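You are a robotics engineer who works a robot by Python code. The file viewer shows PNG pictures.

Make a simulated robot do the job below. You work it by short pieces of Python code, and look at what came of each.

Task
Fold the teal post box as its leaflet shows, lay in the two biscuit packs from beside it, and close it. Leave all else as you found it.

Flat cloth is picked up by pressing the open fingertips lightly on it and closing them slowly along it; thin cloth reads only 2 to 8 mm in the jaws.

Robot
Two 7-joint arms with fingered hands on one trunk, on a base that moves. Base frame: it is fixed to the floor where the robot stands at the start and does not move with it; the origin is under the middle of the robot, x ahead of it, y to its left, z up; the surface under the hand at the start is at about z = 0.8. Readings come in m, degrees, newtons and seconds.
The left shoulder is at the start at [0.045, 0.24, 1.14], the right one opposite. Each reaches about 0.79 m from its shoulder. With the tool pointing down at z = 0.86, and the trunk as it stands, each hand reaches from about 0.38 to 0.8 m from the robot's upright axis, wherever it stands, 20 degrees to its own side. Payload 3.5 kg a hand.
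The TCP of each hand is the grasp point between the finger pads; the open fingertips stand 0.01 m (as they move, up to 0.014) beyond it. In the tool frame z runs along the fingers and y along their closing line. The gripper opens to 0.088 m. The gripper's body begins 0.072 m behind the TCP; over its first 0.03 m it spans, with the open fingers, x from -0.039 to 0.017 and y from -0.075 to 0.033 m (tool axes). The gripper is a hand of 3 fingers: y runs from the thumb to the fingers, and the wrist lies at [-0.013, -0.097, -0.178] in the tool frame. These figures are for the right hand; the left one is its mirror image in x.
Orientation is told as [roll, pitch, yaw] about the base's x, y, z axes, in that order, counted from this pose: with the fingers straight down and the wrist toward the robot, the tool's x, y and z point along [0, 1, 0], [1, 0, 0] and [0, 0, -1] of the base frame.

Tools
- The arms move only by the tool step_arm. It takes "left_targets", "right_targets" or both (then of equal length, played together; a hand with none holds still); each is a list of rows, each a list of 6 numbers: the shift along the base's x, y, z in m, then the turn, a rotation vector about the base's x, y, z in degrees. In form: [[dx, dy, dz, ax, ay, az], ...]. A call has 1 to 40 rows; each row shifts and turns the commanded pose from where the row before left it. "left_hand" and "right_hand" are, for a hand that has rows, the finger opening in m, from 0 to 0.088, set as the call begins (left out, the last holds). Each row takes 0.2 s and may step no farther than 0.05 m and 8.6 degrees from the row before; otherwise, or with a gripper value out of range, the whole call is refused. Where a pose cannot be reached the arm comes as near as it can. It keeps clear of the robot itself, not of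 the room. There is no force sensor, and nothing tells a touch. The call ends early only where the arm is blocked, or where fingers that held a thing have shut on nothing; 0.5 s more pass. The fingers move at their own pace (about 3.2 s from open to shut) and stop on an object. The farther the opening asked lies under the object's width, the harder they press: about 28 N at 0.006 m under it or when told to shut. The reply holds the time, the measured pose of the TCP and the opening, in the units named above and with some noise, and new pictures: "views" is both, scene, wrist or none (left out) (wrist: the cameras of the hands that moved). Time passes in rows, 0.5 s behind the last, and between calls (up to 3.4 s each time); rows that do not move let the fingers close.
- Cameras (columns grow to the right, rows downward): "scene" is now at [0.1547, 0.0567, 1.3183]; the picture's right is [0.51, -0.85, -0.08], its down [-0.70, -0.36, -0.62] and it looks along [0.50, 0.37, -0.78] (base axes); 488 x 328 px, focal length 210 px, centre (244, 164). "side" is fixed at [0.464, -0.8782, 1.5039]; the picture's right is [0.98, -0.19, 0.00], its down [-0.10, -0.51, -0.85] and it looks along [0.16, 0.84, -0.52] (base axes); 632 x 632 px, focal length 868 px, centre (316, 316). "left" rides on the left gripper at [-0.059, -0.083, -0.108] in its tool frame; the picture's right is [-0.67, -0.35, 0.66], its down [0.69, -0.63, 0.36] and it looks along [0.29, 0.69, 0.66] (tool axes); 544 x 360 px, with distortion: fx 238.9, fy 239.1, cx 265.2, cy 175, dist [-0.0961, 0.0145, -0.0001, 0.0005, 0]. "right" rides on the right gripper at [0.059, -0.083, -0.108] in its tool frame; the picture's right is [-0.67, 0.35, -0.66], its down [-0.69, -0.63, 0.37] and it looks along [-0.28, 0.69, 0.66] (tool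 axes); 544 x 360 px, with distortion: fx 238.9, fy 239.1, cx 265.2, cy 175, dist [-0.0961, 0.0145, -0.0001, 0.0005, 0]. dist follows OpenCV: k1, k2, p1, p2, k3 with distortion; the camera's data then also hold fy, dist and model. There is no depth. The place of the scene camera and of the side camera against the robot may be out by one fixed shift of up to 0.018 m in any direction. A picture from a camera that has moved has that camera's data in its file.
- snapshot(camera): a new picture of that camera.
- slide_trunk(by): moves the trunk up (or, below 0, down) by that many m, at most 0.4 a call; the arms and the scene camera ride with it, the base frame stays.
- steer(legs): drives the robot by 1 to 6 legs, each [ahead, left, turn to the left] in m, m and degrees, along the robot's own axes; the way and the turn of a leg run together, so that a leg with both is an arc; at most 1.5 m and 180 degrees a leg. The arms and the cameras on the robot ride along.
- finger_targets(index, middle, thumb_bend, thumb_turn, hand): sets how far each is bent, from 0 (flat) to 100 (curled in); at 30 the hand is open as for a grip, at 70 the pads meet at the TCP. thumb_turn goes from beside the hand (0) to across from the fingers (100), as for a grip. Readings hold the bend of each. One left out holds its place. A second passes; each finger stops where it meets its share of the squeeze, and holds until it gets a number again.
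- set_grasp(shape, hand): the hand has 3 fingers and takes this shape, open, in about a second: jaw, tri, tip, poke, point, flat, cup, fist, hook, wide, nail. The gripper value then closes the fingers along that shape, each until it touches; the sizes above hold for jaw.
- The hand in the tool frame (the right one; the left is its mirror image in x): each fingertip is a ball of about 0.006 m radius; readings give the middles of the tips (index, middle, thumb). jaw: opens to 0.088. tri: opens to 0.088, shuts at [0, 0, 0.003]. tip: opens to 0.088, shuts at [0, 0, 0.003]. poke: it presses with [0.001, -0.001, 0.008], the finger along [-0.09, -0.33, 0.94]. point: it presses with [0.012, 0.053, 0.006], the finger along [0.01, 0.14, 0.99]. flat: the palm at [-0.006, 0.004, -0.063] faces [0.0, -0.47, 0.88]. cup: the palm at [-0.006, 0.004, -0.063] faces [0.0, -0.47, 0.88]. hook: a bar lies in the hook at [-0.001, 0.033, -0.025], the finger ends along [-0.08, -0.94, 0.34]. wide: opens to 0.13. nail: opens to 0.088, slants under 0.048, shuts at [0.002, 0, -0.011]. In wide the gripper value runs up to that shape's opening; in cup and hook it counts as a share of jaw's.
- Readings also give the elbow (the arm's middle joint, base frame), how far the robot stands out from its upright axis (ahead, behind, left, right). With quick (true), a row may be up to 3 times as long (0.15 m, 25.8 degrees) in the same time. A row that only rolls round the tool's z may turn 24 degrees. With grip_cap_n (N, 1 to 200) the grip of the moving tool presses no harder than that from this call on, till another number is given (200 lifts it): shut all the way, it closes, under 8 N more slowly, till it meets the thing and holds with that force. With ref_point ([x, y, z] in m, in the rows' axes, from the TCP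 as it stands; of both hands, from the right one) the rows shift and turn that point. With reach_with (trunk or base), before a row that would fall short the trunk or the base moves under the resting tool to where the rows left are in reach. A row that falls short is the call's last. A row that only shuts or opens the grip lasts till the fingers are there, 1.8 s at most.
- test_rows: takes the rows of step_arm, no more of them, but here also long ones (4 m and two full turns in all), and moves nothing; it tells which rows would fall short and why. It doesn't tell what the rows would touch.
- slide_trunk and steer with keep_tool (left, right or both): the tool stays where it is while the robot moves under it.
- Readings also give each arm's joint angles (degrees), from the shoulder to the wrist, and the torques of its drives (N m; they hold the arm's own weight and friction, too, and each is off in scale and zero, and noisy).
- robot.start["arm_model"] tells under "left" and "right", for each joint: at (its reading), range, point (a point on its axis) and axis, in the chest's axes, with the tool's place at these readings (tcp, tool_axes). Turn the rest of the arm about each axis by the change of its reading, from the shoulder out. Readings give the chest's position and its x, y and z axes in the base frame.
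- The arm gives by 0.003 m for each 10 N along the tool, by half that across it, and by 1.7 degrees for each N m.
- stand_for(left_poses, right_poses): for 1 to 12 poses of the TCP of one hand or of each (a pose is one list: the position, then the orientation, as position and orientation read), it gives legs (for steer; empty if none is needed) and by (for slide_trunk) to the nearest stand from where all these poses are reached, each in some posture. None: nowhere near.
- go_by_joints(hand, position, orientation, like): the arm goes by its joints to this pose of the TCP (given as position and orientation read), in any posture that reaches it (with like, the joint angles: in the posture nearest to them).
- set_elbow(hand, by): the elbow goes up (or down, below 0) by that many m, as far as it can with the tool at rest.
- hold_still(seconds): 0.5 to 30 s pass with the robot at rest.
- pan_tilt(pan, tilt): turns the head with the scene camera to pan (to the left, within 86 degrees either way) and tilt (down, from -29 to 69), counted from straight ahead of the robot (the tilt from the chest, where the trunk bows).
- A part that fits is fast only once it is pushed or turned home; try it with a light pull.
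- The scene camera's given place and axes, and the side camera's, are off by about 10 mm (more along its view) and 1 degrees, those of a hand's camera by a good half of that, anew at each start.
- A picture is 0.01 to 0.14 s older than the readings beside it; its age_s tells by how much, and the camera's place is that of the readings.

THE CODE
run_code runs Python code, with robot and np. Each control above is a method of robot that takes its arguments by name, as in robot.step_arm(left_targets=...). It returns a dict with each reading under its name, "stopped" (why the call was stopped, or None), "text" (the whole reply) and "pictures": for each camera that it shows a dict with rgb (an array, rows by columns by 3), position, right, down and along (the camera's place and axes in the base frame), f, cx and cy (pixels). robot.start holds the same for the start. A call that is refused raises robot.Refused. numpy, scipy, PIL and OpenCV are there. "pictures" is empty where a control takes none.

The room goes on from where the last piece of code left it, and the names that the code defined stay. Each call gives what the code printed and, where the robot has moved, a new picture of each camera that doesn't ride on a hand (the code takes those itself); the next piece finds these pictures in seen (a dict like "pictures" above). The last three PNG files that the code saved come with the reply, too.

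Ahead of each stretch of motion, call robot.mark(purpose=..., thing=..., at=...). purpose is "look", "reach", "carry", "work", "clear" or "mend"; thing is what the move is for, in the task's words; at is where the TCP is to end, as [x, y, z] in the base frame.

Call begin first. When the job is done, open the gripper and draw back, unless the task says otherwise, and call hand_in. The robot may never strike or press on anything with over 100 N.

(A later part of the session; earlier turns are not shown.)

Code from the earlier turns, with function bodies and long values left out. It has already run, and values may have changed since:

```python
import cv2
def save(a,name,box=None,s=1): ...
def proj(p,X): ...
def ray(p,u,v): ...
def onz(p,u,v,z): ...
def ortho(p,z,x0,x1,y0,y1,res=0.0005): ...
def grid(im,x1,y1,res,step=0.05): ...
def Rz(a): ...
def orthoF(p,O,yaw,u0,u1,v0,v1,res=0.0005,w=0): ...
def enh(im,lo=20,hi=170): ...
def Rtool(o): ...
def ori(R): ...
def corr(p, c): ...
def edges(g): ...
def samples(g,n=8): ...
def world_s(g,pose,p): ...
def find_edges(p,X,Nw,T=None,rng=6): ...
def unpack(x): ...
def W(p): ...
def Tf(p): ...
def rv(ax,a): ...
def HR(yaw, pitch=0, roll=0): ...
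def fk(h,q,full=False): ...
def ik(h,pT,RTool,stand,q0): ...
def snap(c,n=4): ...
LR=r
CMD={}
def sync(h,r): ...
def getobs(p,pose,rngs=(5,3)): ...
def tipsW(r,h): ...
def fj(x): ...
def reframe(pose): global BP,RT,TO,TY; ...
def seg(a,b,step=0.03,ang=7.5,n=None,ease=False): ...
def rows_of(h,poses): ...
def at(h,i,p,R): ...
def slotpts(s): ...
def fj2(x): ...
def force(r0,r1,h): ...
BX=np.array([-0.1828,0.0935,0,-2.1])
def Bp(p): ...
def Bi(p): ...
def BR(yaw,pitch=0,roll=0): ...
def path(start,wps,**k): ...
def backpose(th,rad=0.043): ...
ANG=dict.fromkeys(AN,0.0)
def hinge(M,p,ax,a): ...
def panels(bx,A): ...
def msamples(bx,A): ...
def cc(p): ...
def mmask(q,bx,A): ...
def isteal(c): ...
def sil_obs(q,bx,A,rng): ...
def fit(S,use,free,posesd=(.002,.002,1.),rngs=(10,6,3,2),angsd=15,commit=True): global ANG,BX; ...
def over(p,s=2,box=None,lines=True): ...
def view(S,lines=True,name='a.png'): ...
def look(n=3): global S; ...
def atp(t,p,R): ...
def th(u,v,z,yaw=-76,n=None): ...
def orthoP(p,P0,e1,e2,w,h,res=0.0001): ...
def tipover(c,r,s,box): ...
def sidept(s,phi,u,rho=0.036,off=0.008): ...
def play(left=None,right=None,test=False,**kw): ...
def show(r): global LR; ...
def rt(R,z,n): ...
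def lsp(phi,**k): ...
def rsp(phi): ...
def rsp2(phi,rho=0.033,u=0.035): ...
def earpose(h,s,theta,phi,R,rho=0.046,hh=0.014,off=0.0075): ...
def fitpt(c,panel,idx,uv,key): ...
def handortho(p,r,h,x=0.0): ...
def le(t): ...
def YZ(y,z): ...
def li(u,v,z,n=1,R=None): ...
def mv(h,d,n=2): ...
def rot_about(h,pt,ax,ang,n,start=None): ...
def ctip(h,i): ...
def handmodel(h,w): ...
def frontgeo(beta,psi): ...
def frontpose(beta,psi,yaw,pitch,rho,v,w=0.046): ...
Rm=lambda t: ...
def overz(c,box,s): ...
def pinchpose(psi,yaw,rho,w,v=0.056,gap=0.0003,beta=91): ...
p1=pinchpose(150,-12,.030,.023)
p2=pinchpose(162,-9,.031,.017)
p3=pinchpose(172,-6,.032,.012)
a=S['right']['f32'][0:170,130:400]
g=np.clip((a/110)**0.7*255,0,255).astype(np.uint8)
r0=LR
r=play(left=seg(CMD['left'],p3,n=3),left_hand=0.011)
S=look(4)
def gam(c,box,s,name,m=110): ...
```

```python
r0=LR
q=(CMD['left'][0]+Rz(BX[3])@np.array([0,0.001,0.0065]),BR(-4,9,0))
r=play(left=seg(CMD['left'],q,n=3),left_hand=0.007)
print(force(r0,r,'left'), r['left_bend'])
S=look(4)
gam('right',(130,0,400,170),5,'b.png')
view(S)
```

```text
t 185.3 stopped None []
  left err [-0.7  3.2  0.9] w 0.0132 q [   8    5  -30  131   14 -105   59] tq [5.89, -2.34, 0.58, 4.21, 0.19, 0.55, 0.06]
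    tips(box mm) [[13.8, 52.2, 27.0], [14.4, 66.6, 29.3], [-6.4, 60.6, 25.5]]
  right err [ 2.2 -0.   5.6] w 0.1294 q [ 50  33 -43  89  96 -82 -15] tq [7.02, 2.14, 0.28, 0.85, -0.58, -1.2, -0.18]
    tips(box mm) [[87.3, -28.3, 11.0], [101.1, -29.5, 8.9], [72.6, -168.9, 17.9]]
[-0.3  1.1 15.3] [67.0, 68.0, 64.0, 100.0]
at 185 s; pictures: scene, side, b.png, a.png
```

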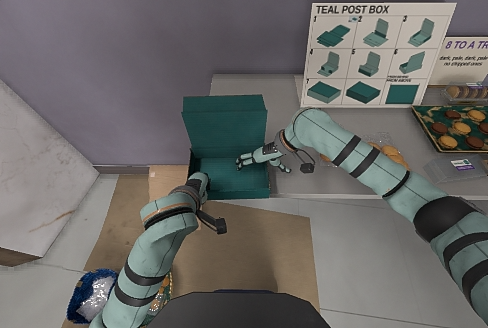

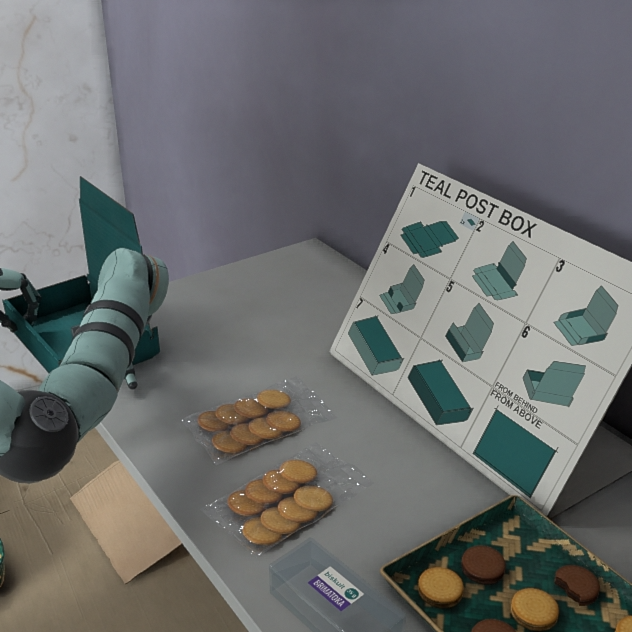

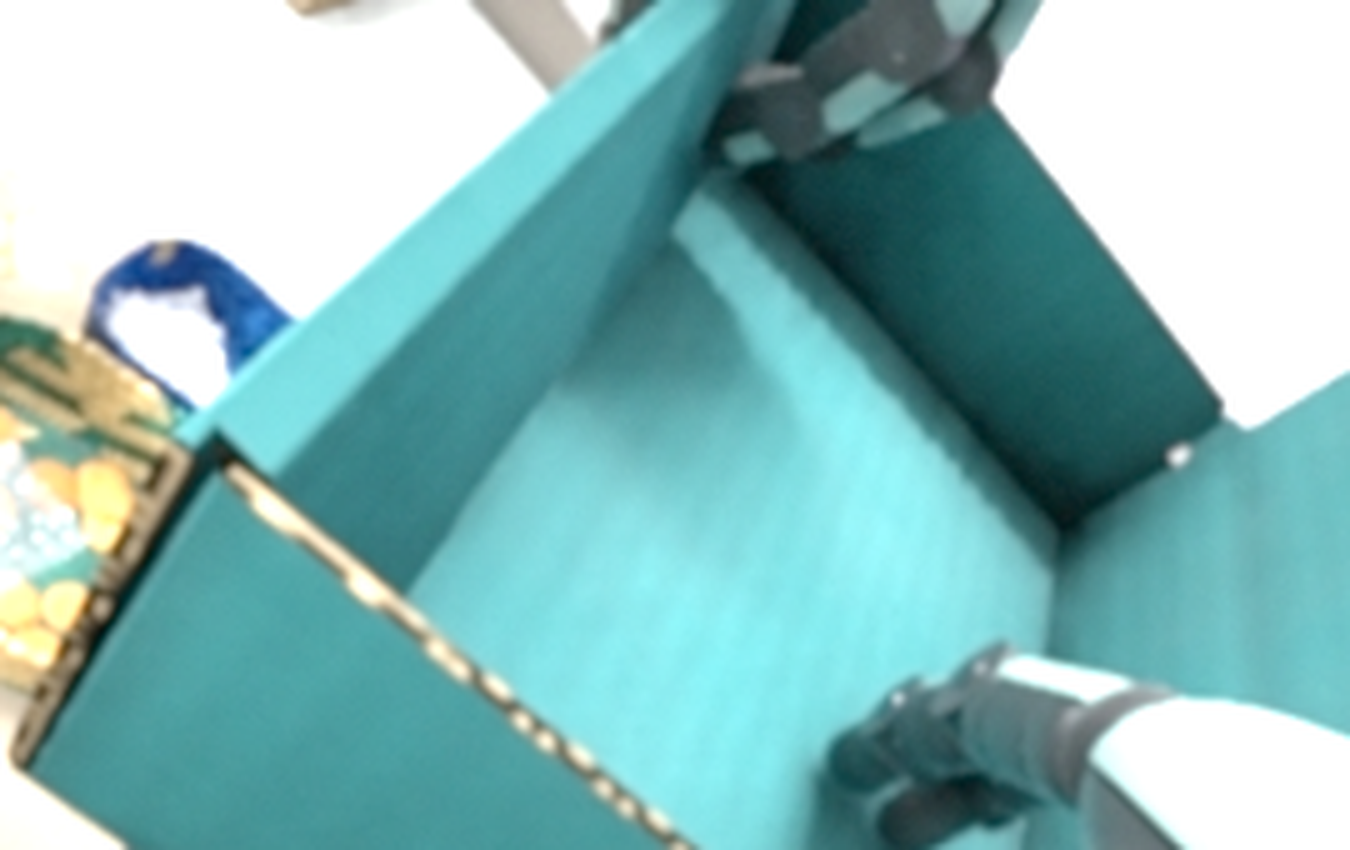

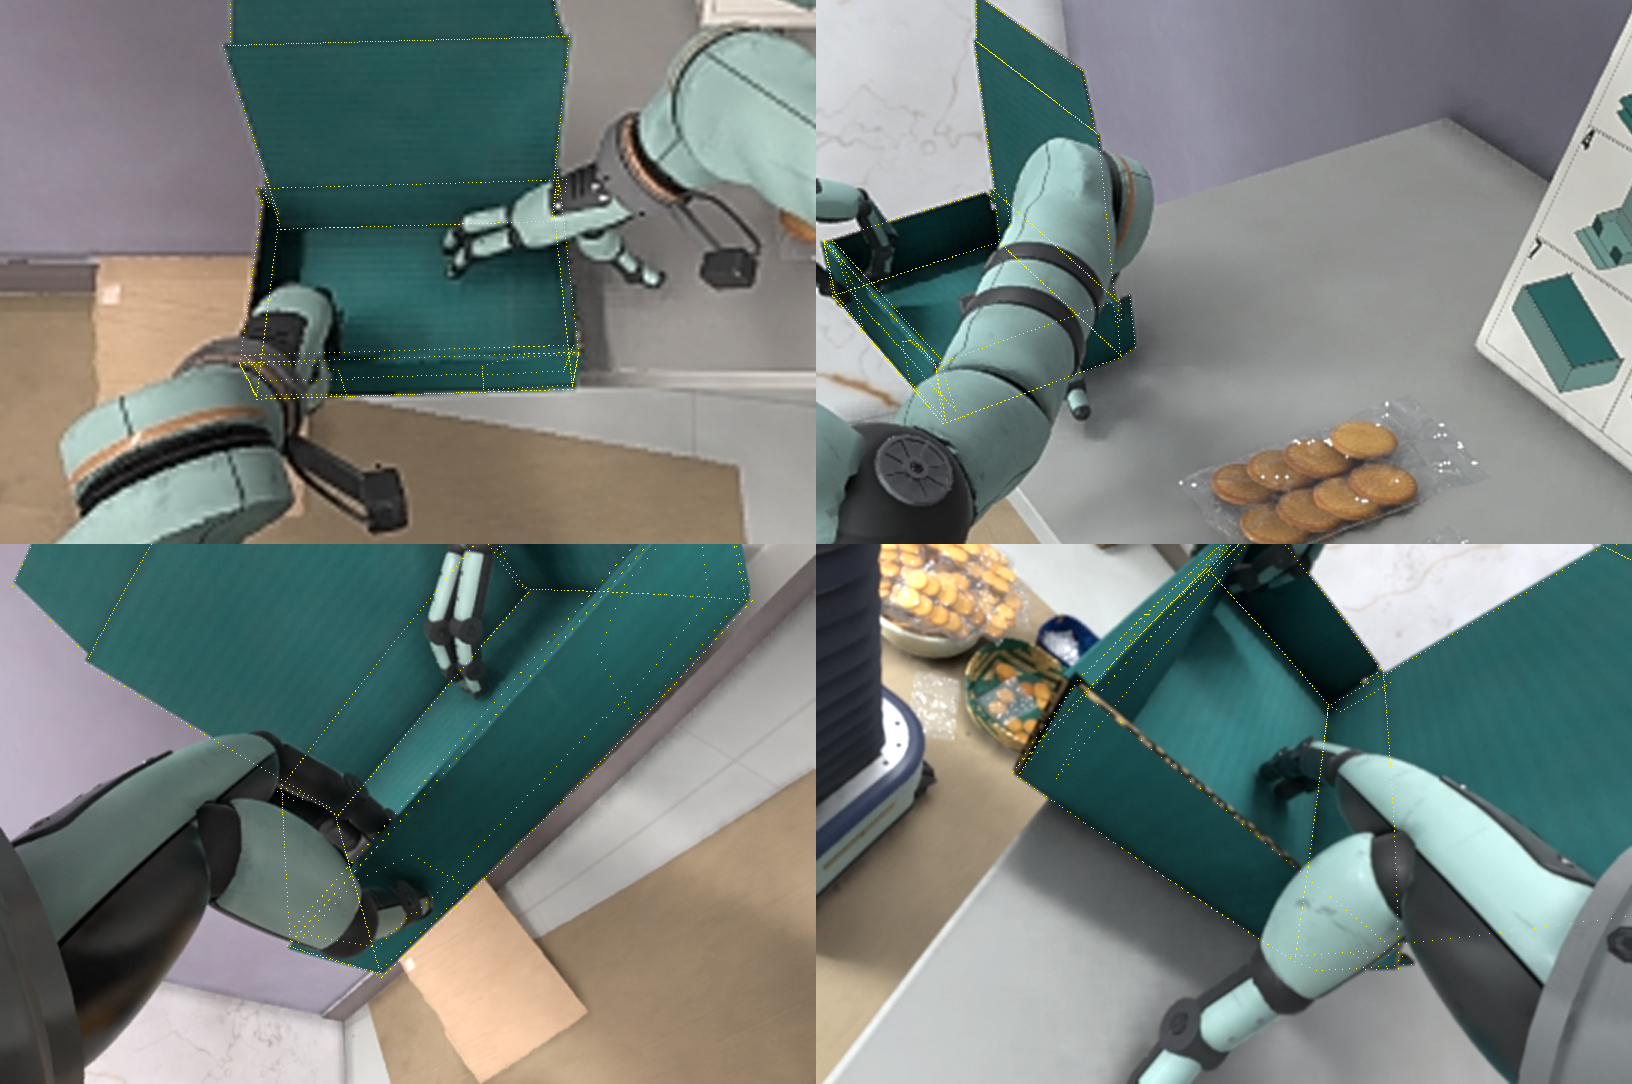

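```python
S=look(10)
q=cc(S['right'])
print('cam',Bi(Tf(q['position'])))
for x,y in [(410,597),(440,550),(470,500),(545,385),(575,350),(600,305),(660,240)]:
    u,v=130+x/5,y/5
    print((x,y),[ (Bi(Tf(onz(q,u,v,W([0,0,z])[2])))*1000).round(1) for z in (0.0015,0.004)])
for x,y in [(215,430),(278,480),(180,437),(192,452),(700,0),(650,20),(500,228)]:
    u,v=130+x/5,y/5
    print((x,y),[ (Bi(Tf(onz(q,u,v,W([0,0,z])[2])))*1000).round(1) for z in (0.048,0.051,0.054)])
gam('right',(120,60,240,165),10,'b.png',130)
a=S['right']['f32'][0:130,190:310].mean(2); 
a=cv2.resize(a,None,fx=8,fy=8,interpolation=cv2.INTER_CUBIC); d=a-cv2.GaussianBlur(a,(0,0),20)
save(np.clip(128+d*25,0,255).astype(np.uint8),'a.png')
gam('side',(0,250,110,400),7,'c.png',130)
```

```text
cam [ 0.00844159 -0.16227078  0.11122625]
(410, 597) [array([ 19.9, -55.6,   1.5]), array([ 19.6, -58. ,   4. ])]
(440, 550) [array([ 19.5, -45.7,   1.5]), array([ 19.3, -48.3,   4. ])]
(470, 500) [array([ 18.9, -34.4,   1.5]), array([ 18.7, -37.3,   4. ])]
(545, 385) [array([17.8, -3. ,  1.5]), array([17.6, -6.6,  4. ])]
(575, 350) [array([18.3,  9.7,  1.5]), array([18.1,  5.8,  4. ])]
(600, 305) [array([17.2, 24.8,  1.5]), array([17. , 20.6,  4. ])]
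(660, 240) [array([18.6, 56.4,  1.5]), array([18.4, 51.4,  4. ])]
(215, 430) [array([  -1.8, -100.5,   48. ]), array([  -1.4, -103.5,   51. ]), array([  -0.9, -106.4,   54. ])]
(278, 480) [array([   3.3, -100.3,   48. ]), array([   3.5, -103.3,   51. ]), array([   3.7, -106.2,   54. ])]
(180, 437) [array([  -3. , -103.1,   48. ]), array([  -2.5, -105.9,   51. ]), array([  -1.9, -108.7,   54. ])]
(192, 452) [array([  -1.9, -103.4,   48. ]), array([  -1.4, -106.2,   51. ]), array([  -0.9, -109. ,   54. ])]
(700, 0) [array([-0.8, 21.2, 48. ]), array([-0.4, 12.5, 51. ]), array([ 0.1,  3.8, 54. ])]
(650, 20) [array([-2.9,  3.1, 48. ]), array([-2.4, -4.7, 51. ]), array([ -1.9, -12.6,  54. ])]
(500, 228) [array([  2.2, -57.2,  48. ]), array([  2.5, -62.2,  51. ]), array([  2.8, -67.2,  54. ])]
at 185 s; pictures: b.png, a.png, c.png
```

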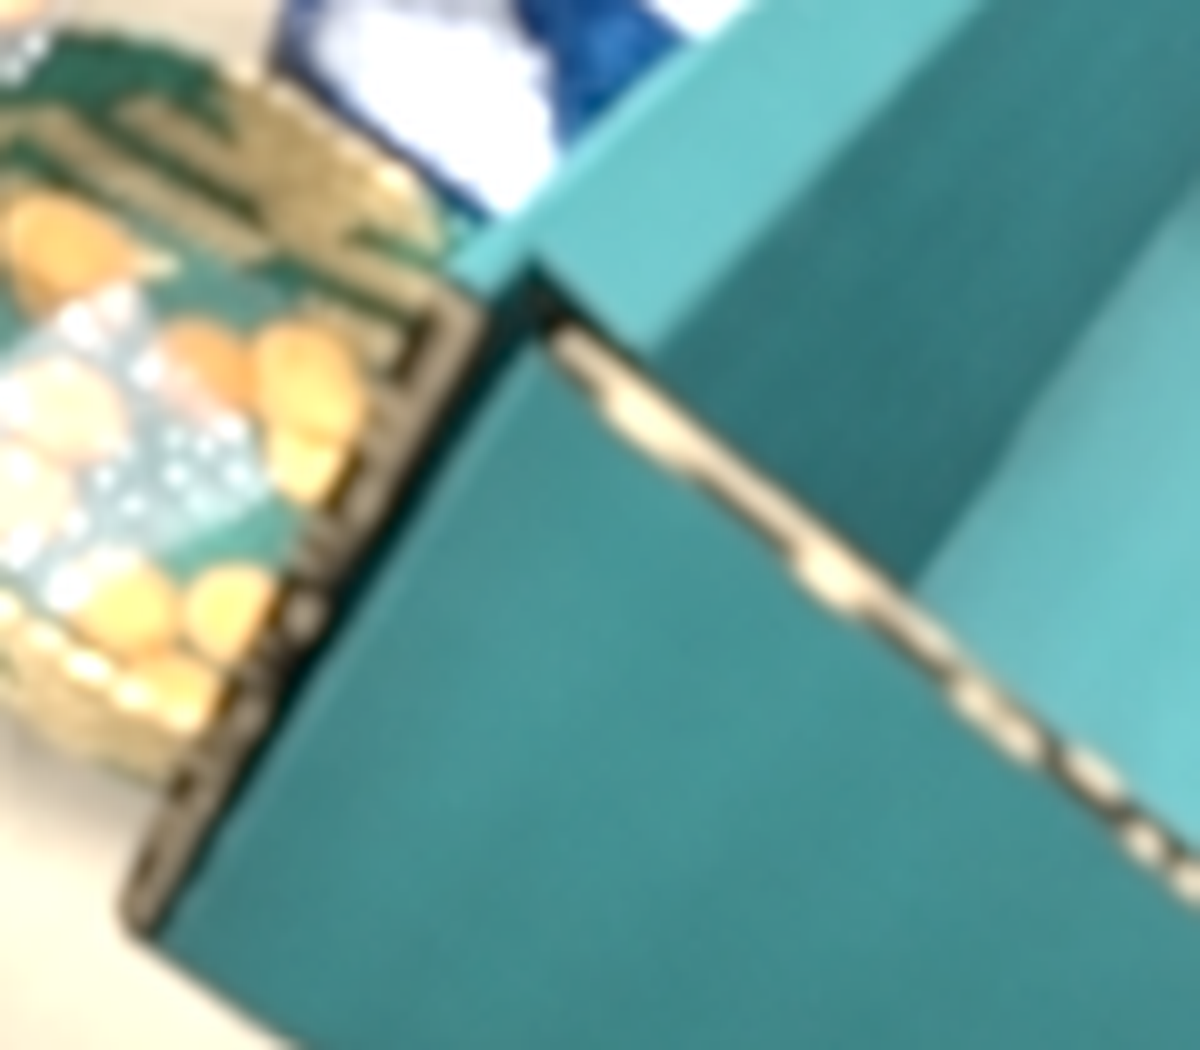

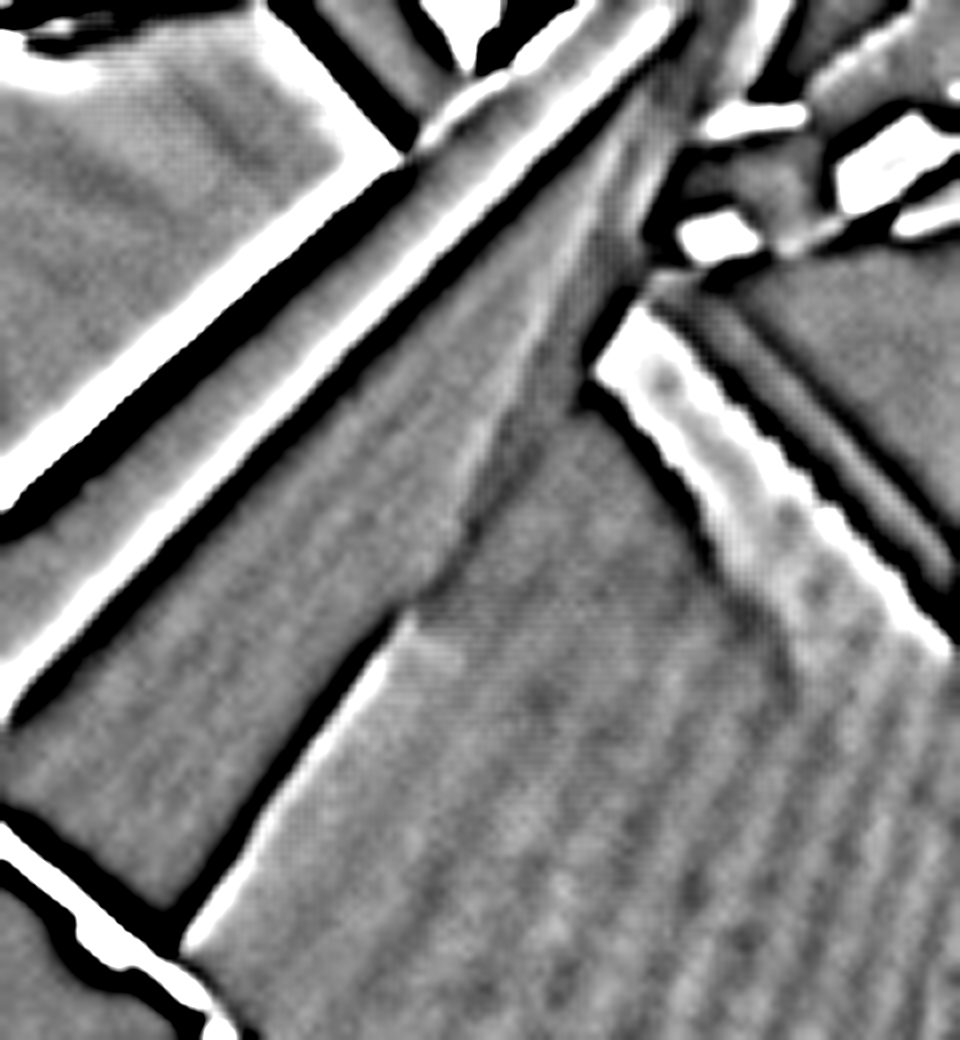

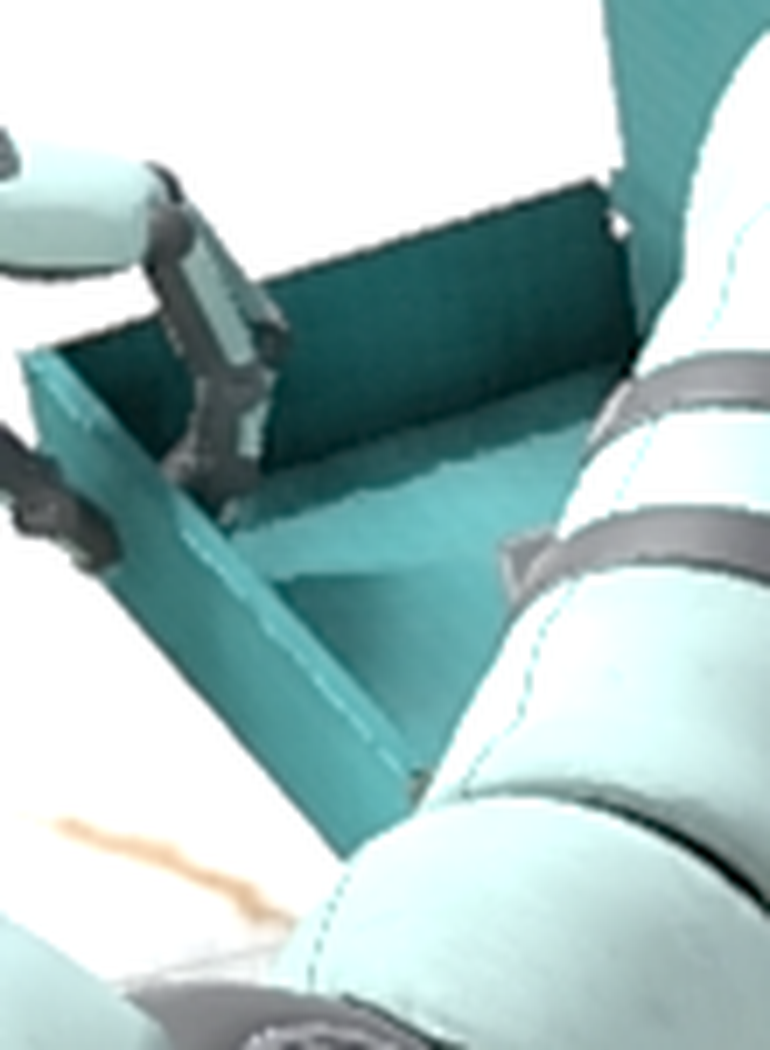

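```python
r0=LR
pt=Bp([-0.002,0.059,0.0255])
l=rot_about('left',pt,[0,-1,0],11,4)
l=[(p+Rz(BX[3])@np.array([-0.0012,0.002,0.0005])*(i+1)/4,R) for i,(p,R) in enumerate(l)]
print(Bi(l[-1][0]),ori(l[-1][1]))
r=play(left=l,left_hand=0.0)
print(force(r0,r,'left'), r['left_bend'])
S=look(4)
gam('right',(130,0,400,170),5,'b.png')
```

```text
[0.00151914 0.05829891 0.02905715] [  0.8114421  -19.97201113  -1.62098442]
t 186.5 stopped None []
  left err [-0.2  2.  -0.6] w 0.0109 q [  6  14 -38 132   0 -92  65] tq [6.21, -0.97, 1.33, 5.93, -0.66, 0.86, 0.23]
    tips(box mm) [[9.9, 53.6, 29.4], [10.4, 68.1, 30.6], [-5.2, 61.3, 26.5]]
  right err [2.3 0.2 5.6] w 0.1294 q [ 50  33 -43  89  96 -82 -15] tq [6.47, 2.04, 0.54, 0.7, -0.61, -1.15, -0.17]
    tips(box mm) [[87.3, -28.0, 10.8], [101.2, -29.2, 8.7], [72.9, -168.6, 18.1]]
[2.  1.  4.4] [69.0, 70.0, 65.0, 100.0]
at 187 s; pictures: scene, side, b.png
```

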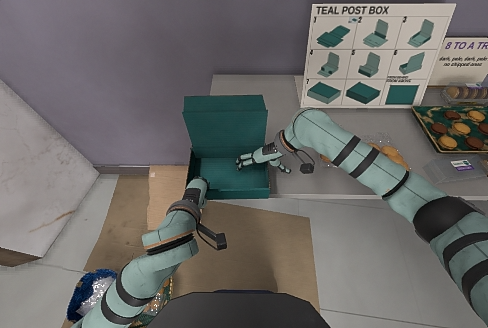

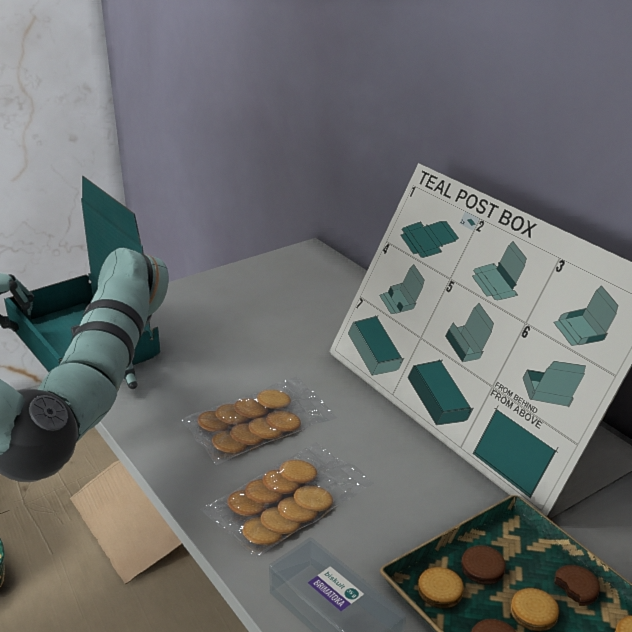

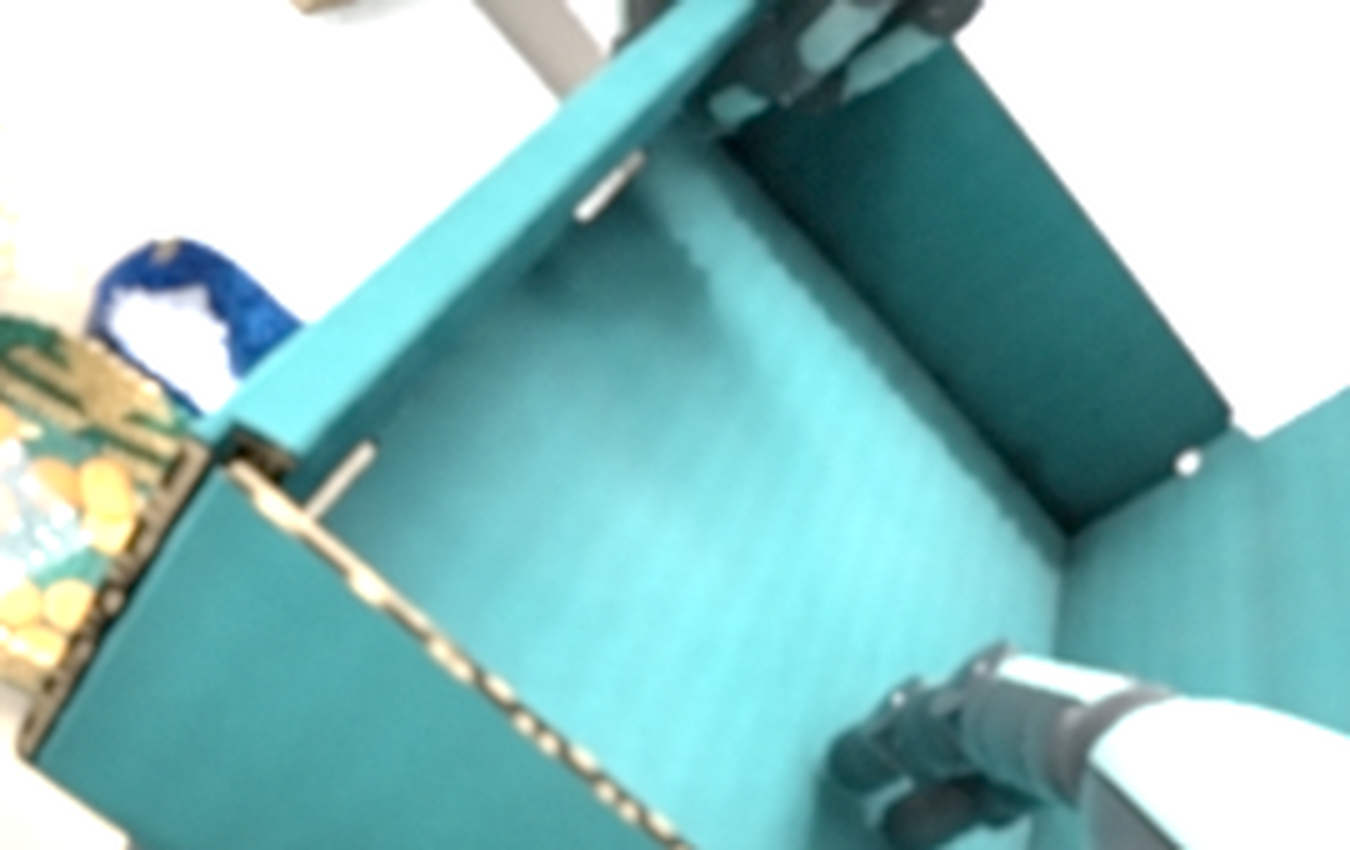

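```python
r0=LR
pt=Bp([-0.001,0.060,0.027])
l=rot_about('left',pt,[0,-1,0],-14,4)
l=[(p+Rz(BX[3])@np.array([0.0003,0.001,-0.003])*(i+1)/4,R) for i,(p,R) in enumerate(l)]
print(Bi(l[-1][0]),ori(l[-1][1]))
robot.mark(purpose='work',thing='tabs of the inner front wall',at=W(l[-1][0]).tolist())
r=play(left=l)
print(force(r0,r,'left'), r['left_bend'])
print(r['text'])
S=look(4)
gam('right',(130,0,400,170),5,'b.png')
```

```text
[0.00224198 0.05929891 0.02538661] [-0.21032927 -6.00725437 -1.38959416]
t 188.2 stopped None []
  left err [0.6 0.6 3. ] w 0.0071 q [  12    8  -30  130   22 -112   66] tq [5.29, -0.95, 1.15, 2.51, 0.16, 0.23, 0.04]
    tips(box mm) [[8.9, 53.1, 27.2], [9.4, 67.7, 29.0], [-3.3, 58.5, 26.1]]
  right err [ 2.1 -0.2  5.4] w 0.1293 q [ 50  33 -43  89  96 -82 -15] tq [6.76, 1.84, 0.46, 0.58, -0.53, -1.12, -0.16]
    tips(box mm) [[87.1, -28.5, 10.7], [100.9, -29.6, 8.6], [72.6, -169.1, 17.8]]
[-1.2 -0.3 -9.1] [71.0, 71.0, 67.0, 100.0]
time: 188.2
left_position: [0.2517, 0.2874, 0.8266]
left_orientation: [-0.1, -6.1, 22.0]
left_width: 0.0071
left_shape: wide
left_bend: [71.0, 71.0, 67.0, 100.0]
left_fingertips: [[-0.0063, 0.0063, 0.0018], [0.0083, 0.006, 0.0], [-0.0018, -0.0063, 0.0016]]
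left_joint angles: [11.5, 8.2, -30.5, 130.4, 21.5, -111.6, 66.0]
left_joint torques: [5.29, -0.95, 1.15, 2.51, 0.16, 0.23, 0.04]
left_elbow: [-0.0943, 0.3196, 0.8404]
right_position: [0.3927, 0.1791, 0.7993]
right_orientation: [-0.3, 2.3, 107.8]
right_width: 0.1293
right_shape: wide
right_bend: [14.0, 15.0, 0.0, 100.0]
right_fingertips: [[0.0053, 0.0702, -0.0125], [-0.0086, 0.0711, -0.0104], [-0.0003, -0.0712, -0.0139]]
right_joint angles: [50.2, 33.1, -42.9, 89.0, 95.5, -81.5, -14.6]
right_joint torques: [6.76, 1.84, 0.46, 0.58, -0.53, -1.12, -0.16]
right_elbow: [0.3231, -0.1675, 0.9588]
left joints allow a turn about the tool's z of: [320.0, -30.0]
trunk travel left (down, up): [-0.218, 0.236]
robot x, y, heading: [-0.0792, 0.0415, 23.6]
stands out: [0.545, 0.248, 0.336, 0.427]
chest position: [-0.0649, 0.0438, 1.1456]
chest axes: [[0.9063, 0.3954, -0.1491], [-0.3998, 0.9166, 0.0004], [0.1368, 0.0593, 0.9888]]
head pan, tilt: [0.0, 47.9]
at 188 s; pictures: scene, side, b.png
```

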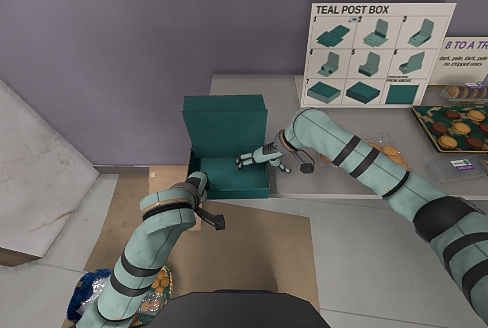

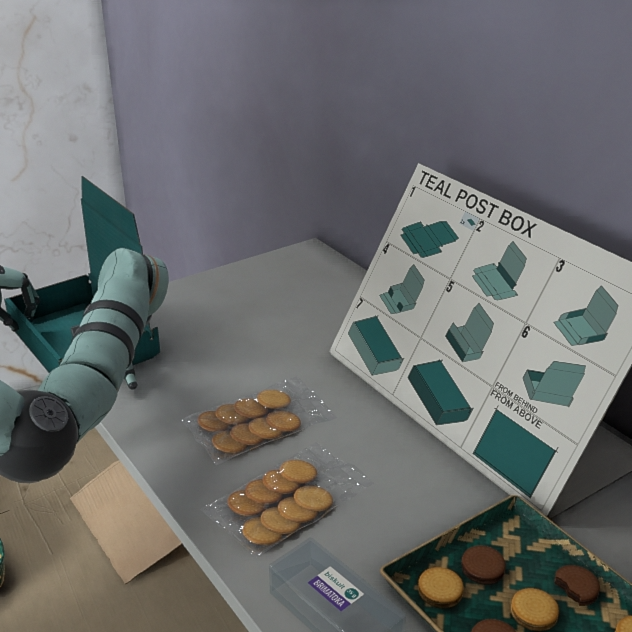

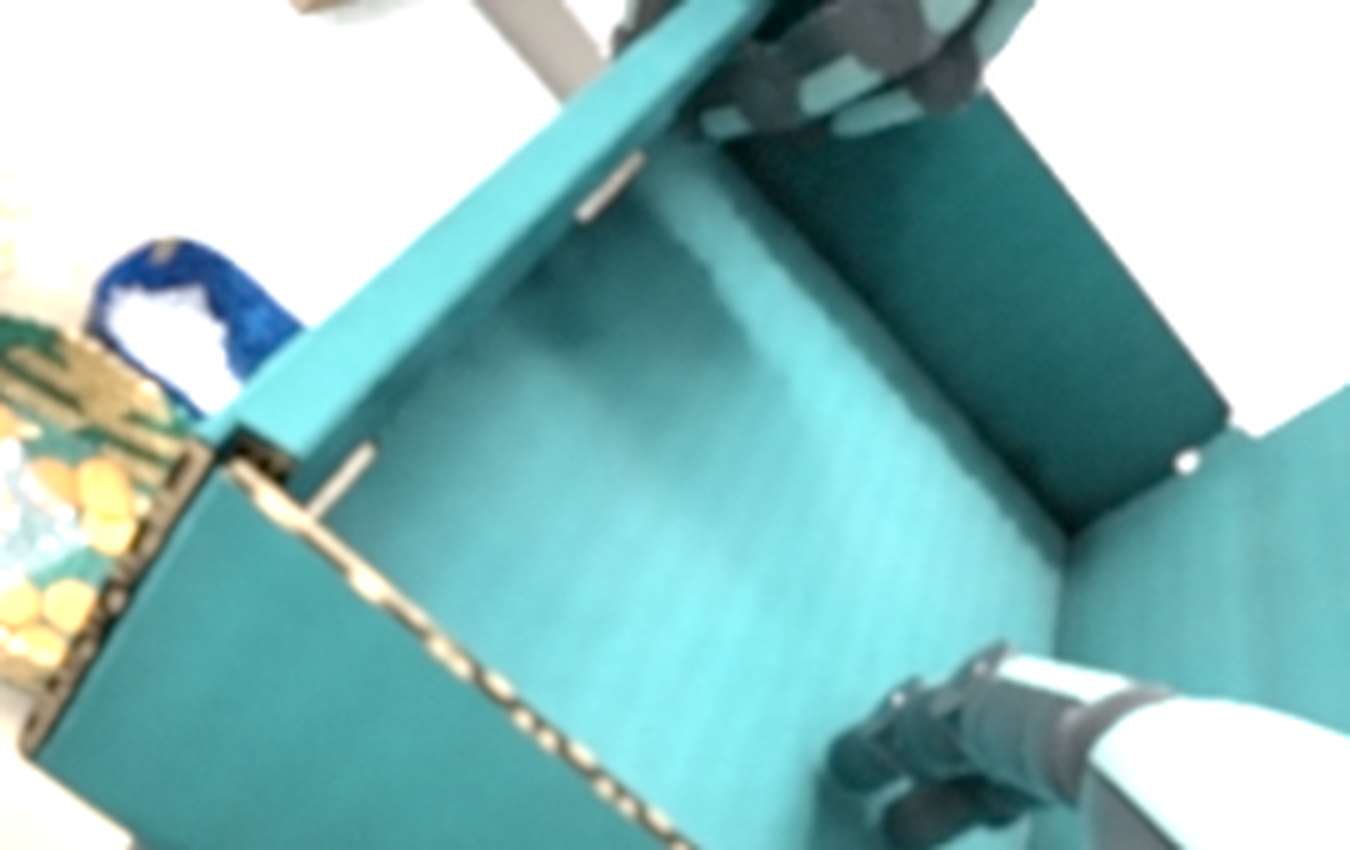

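```python
S=look(12)
q=cc(S['right'])
print('cam',Bi(Tf(q['position'])))
for x,y in [(303,508),(316,518),(365,445),(377,453),(578,212),(590,222),(635,153),(645,160)]:
    u,v=130+x/5,y/5
    print((x,y),[ (Bi(Tf(onz(q,u,v,W([0,0,z])[2])))*1000).round(1) for z in (0.0015,)])
def onv(q,u,v,vv):
    o=Bi(Tf(q['position'])); d=Bi(Tf(q['position']+ray(q,u,v)))-o; return o+d*(vv-o[1])/d[1]
for x,y in [(237,425),(298,462)]:
    print((onv(q,130+x/5,y/5,-.102)*1000).round(1))
gam('right',(150,60,230,130),14,'b.png',130)
gam('right',(220,5,300,75),14,'a.png',130)
gam('left',(100,0,544,360),3,'c.png',130)
```

```text
cam [ 0.00831047 -0.16231639  0.11111935]
(303, 508) [array([  3.6, -56.1,   1.5])]
(316, 518) [array([  5.4, -56. ,   1.5])]
(365, 445) [array([  4.2, -40.5,   1.5])]
(377, 453) [array([  5.9, -40.2,   1.5])]
(578, 212) [array([ 4.7, 40.8,  1.5])]
(590, 222) [array([ 7.2, 41.3,  1.5])]
(635, 153) [array([ 5.1, 72.8,  1.5])]
(645, 160) [array([ 7.3, 73.8,  1.5])]
[  -0.8 -102.    50.8]
[   3.6 -102.    51.9]
at 188 s; pictures: b.png, a.png, c.png
```

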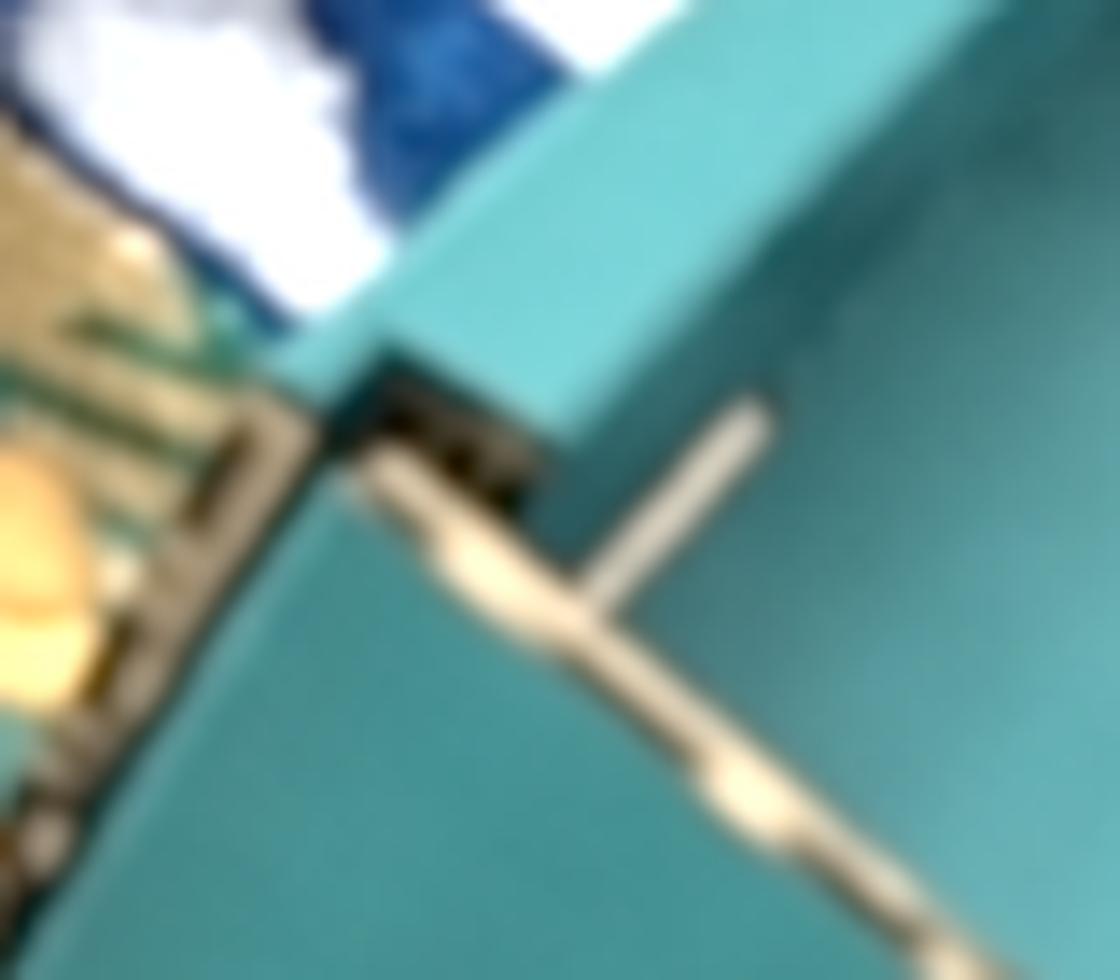

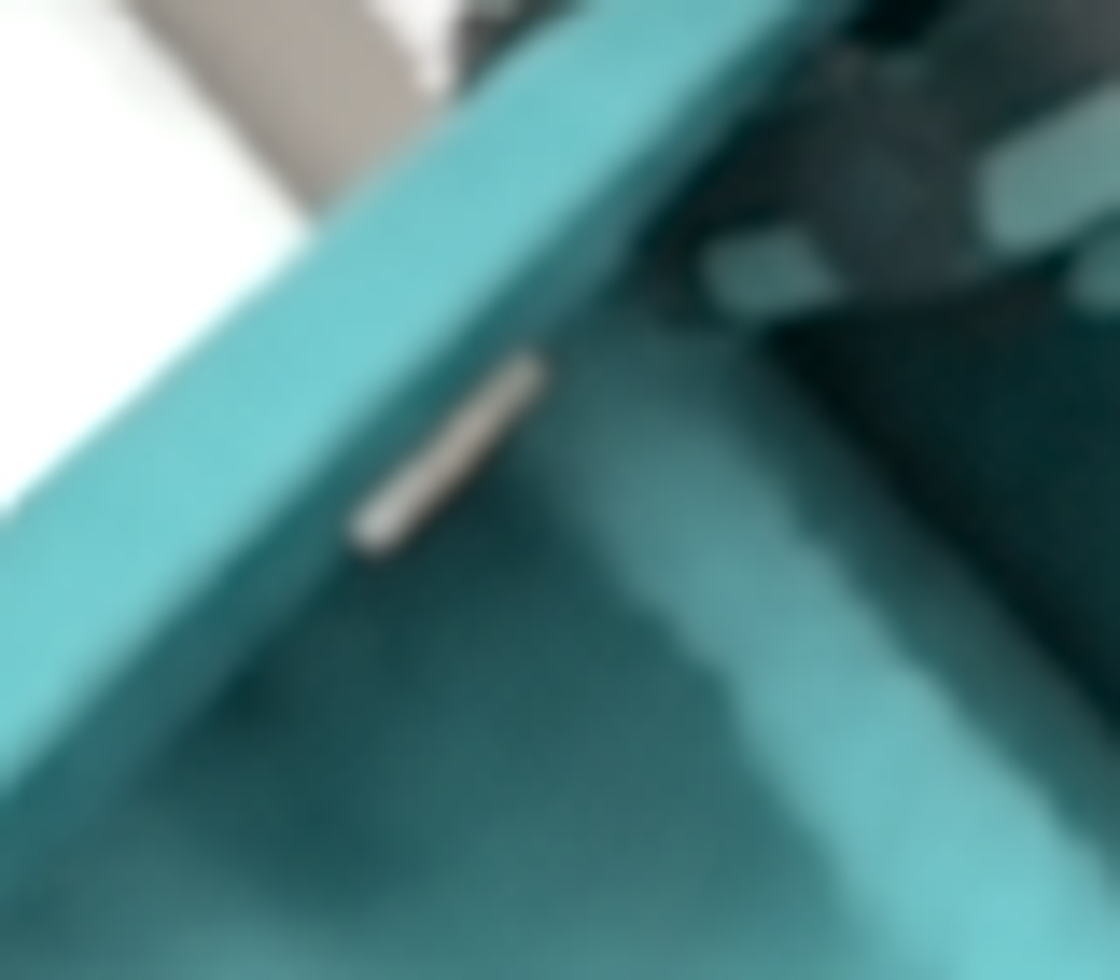

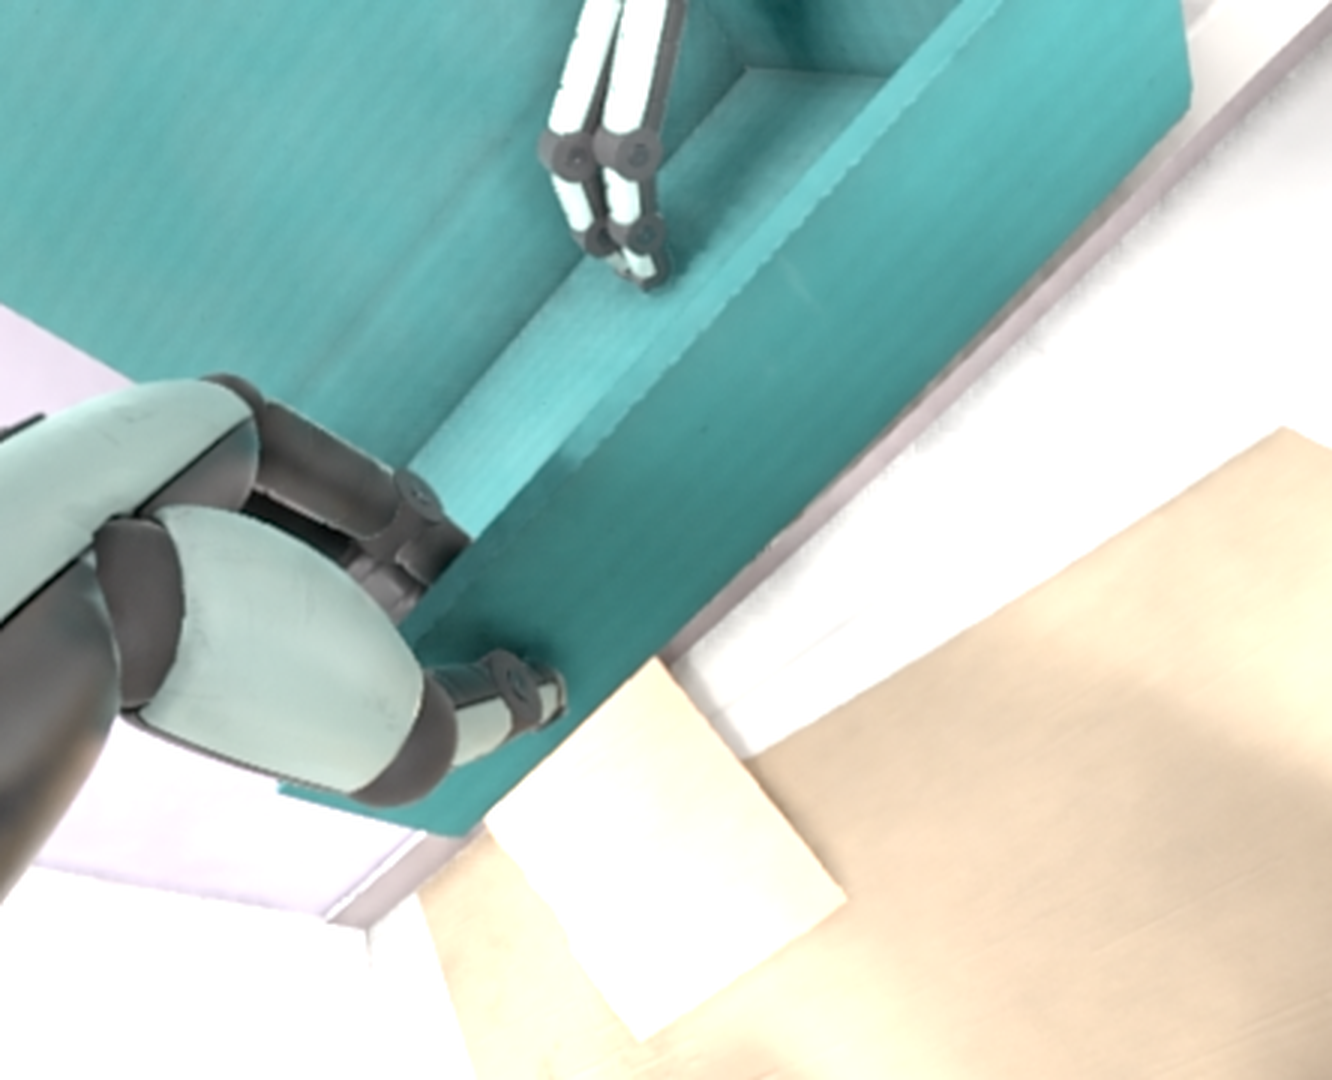

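```python
ANG['top']=76; ANG['inner']=103
fit(S,['scene','side','left','right'],['back','lid','sL','sR','front'],rngs=(4,3,2))
BXo=BX.copy(); BXn=np.array([-0.135,0.0,0,0.0])
def carry(pose,b0,b1):
    Q=Rz(b1[3]-b0[3]); return (b1[:3]+Q@(pose[0]-b0[:3]),Q@pose[1])
l0=(CMD['left'][0]+[0,0,0.003],CMD['left'][1])
l1=carry(l0,BXo,BXn)
L=seg(CMD['left'],l0,n=2)+[l0]+seg(l0,l1,n=6,ease=True)
Rr=HR(80,-4)
ra=(CMD['right'][0]+[0,0,0.062],CMD['right'][1])
rb=at('right',0,BXn[:3]+[0.0035,-0.03,0.068],Rr)
Rp=seg(CMD['right'],ra,n=3)+seg(ra,rb,n=6,ease=True)
print(ctip('right',0),ori(CMD['right'][1]))
t=play(left=L,right=Rp,test=True)
```

```text
n {'scene': 117, 'side': 83, 'left': 58, 'right': 41} rms 0.64 BX [-0.1825  0.0687  0.      1.9116] {'back': '88.1+-0.5', 'lid': '1.0+-0.6', 'sL': '89.3+-0.4', 'sR': '89.3+-0.5', 'front': '91.6+-0.2'}
[-0.09708548  0.04368858  0.00252093] [-6.36110936e-15  4.00000000e+00  8.48918488e+01]
9 rows: every row is in reach
at 188 s; pictures: scene, side
```

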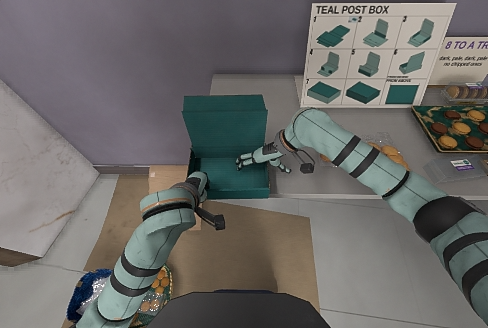

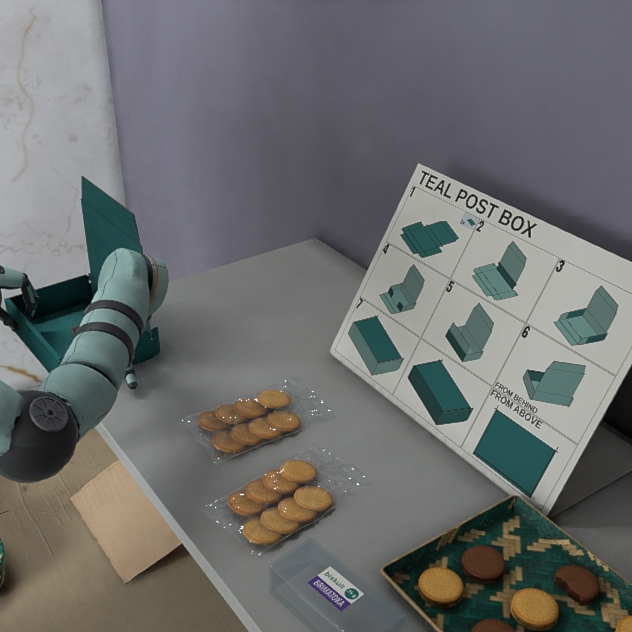

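```python
ra=(CMD['right'][0]+[0,0,0.066],CMD['right'][1])
Rp=seg(CMD['right'],ra,n=3)+seg(ra,rb,n=6,ease=True)
robot.mark(purpose='carry',thing='teal post box (fully onto the table)',at=W(l1[0]).tolist())
r=play(left=L,right=Rp)
BX=BXn.copy()
S=look(4)
fit(S,['scene','side','left','right'],['back','lid','sL','sR','front'],rngs=(8,4,3,2))
view(S)
```

```text
t 191.1 stopped None []
  left err [ 0.  -0.6  0.9] w 0.0071 q [  32   13  -42  116   31 -115   86] tq [9.12, -0.63, 2.52, 4.14, -0.22, 0.1, 0.07]
    tips(box mm) [[53.9, -19.7, 28.1], [54.7, -5.1, 29.8], [41.8, -14.1, 27.0]]
  right err [ 1.5 -0.   0.1] w 0.1294 q [ 46  50 -38 110 103 -86  -2] tq [10.95, 3.08, 7.51, 2.15, 0.21, 0.27, -0.05]
    tips(box mm) [[48.7, -100.6, 68.6], [62.5, -102.7, 66.4], [25.5, -239.7, 80.3]]
n {'scene': 118, 'side': 61, 'left': 53, 'right': 63} rms 0.62 BX [-1.3040e-01 -1.4000e-03  0.0000e+00  2.0675e+00] {'back': '88.6+-0.5', 'lid': '0.1+-0.6', 'sL': '87.8+-0.4', 'sR': '90.0+-0.5', 'front': '89.9+-0.4'}
at 191 s; pictures: scene, side, a.png
```

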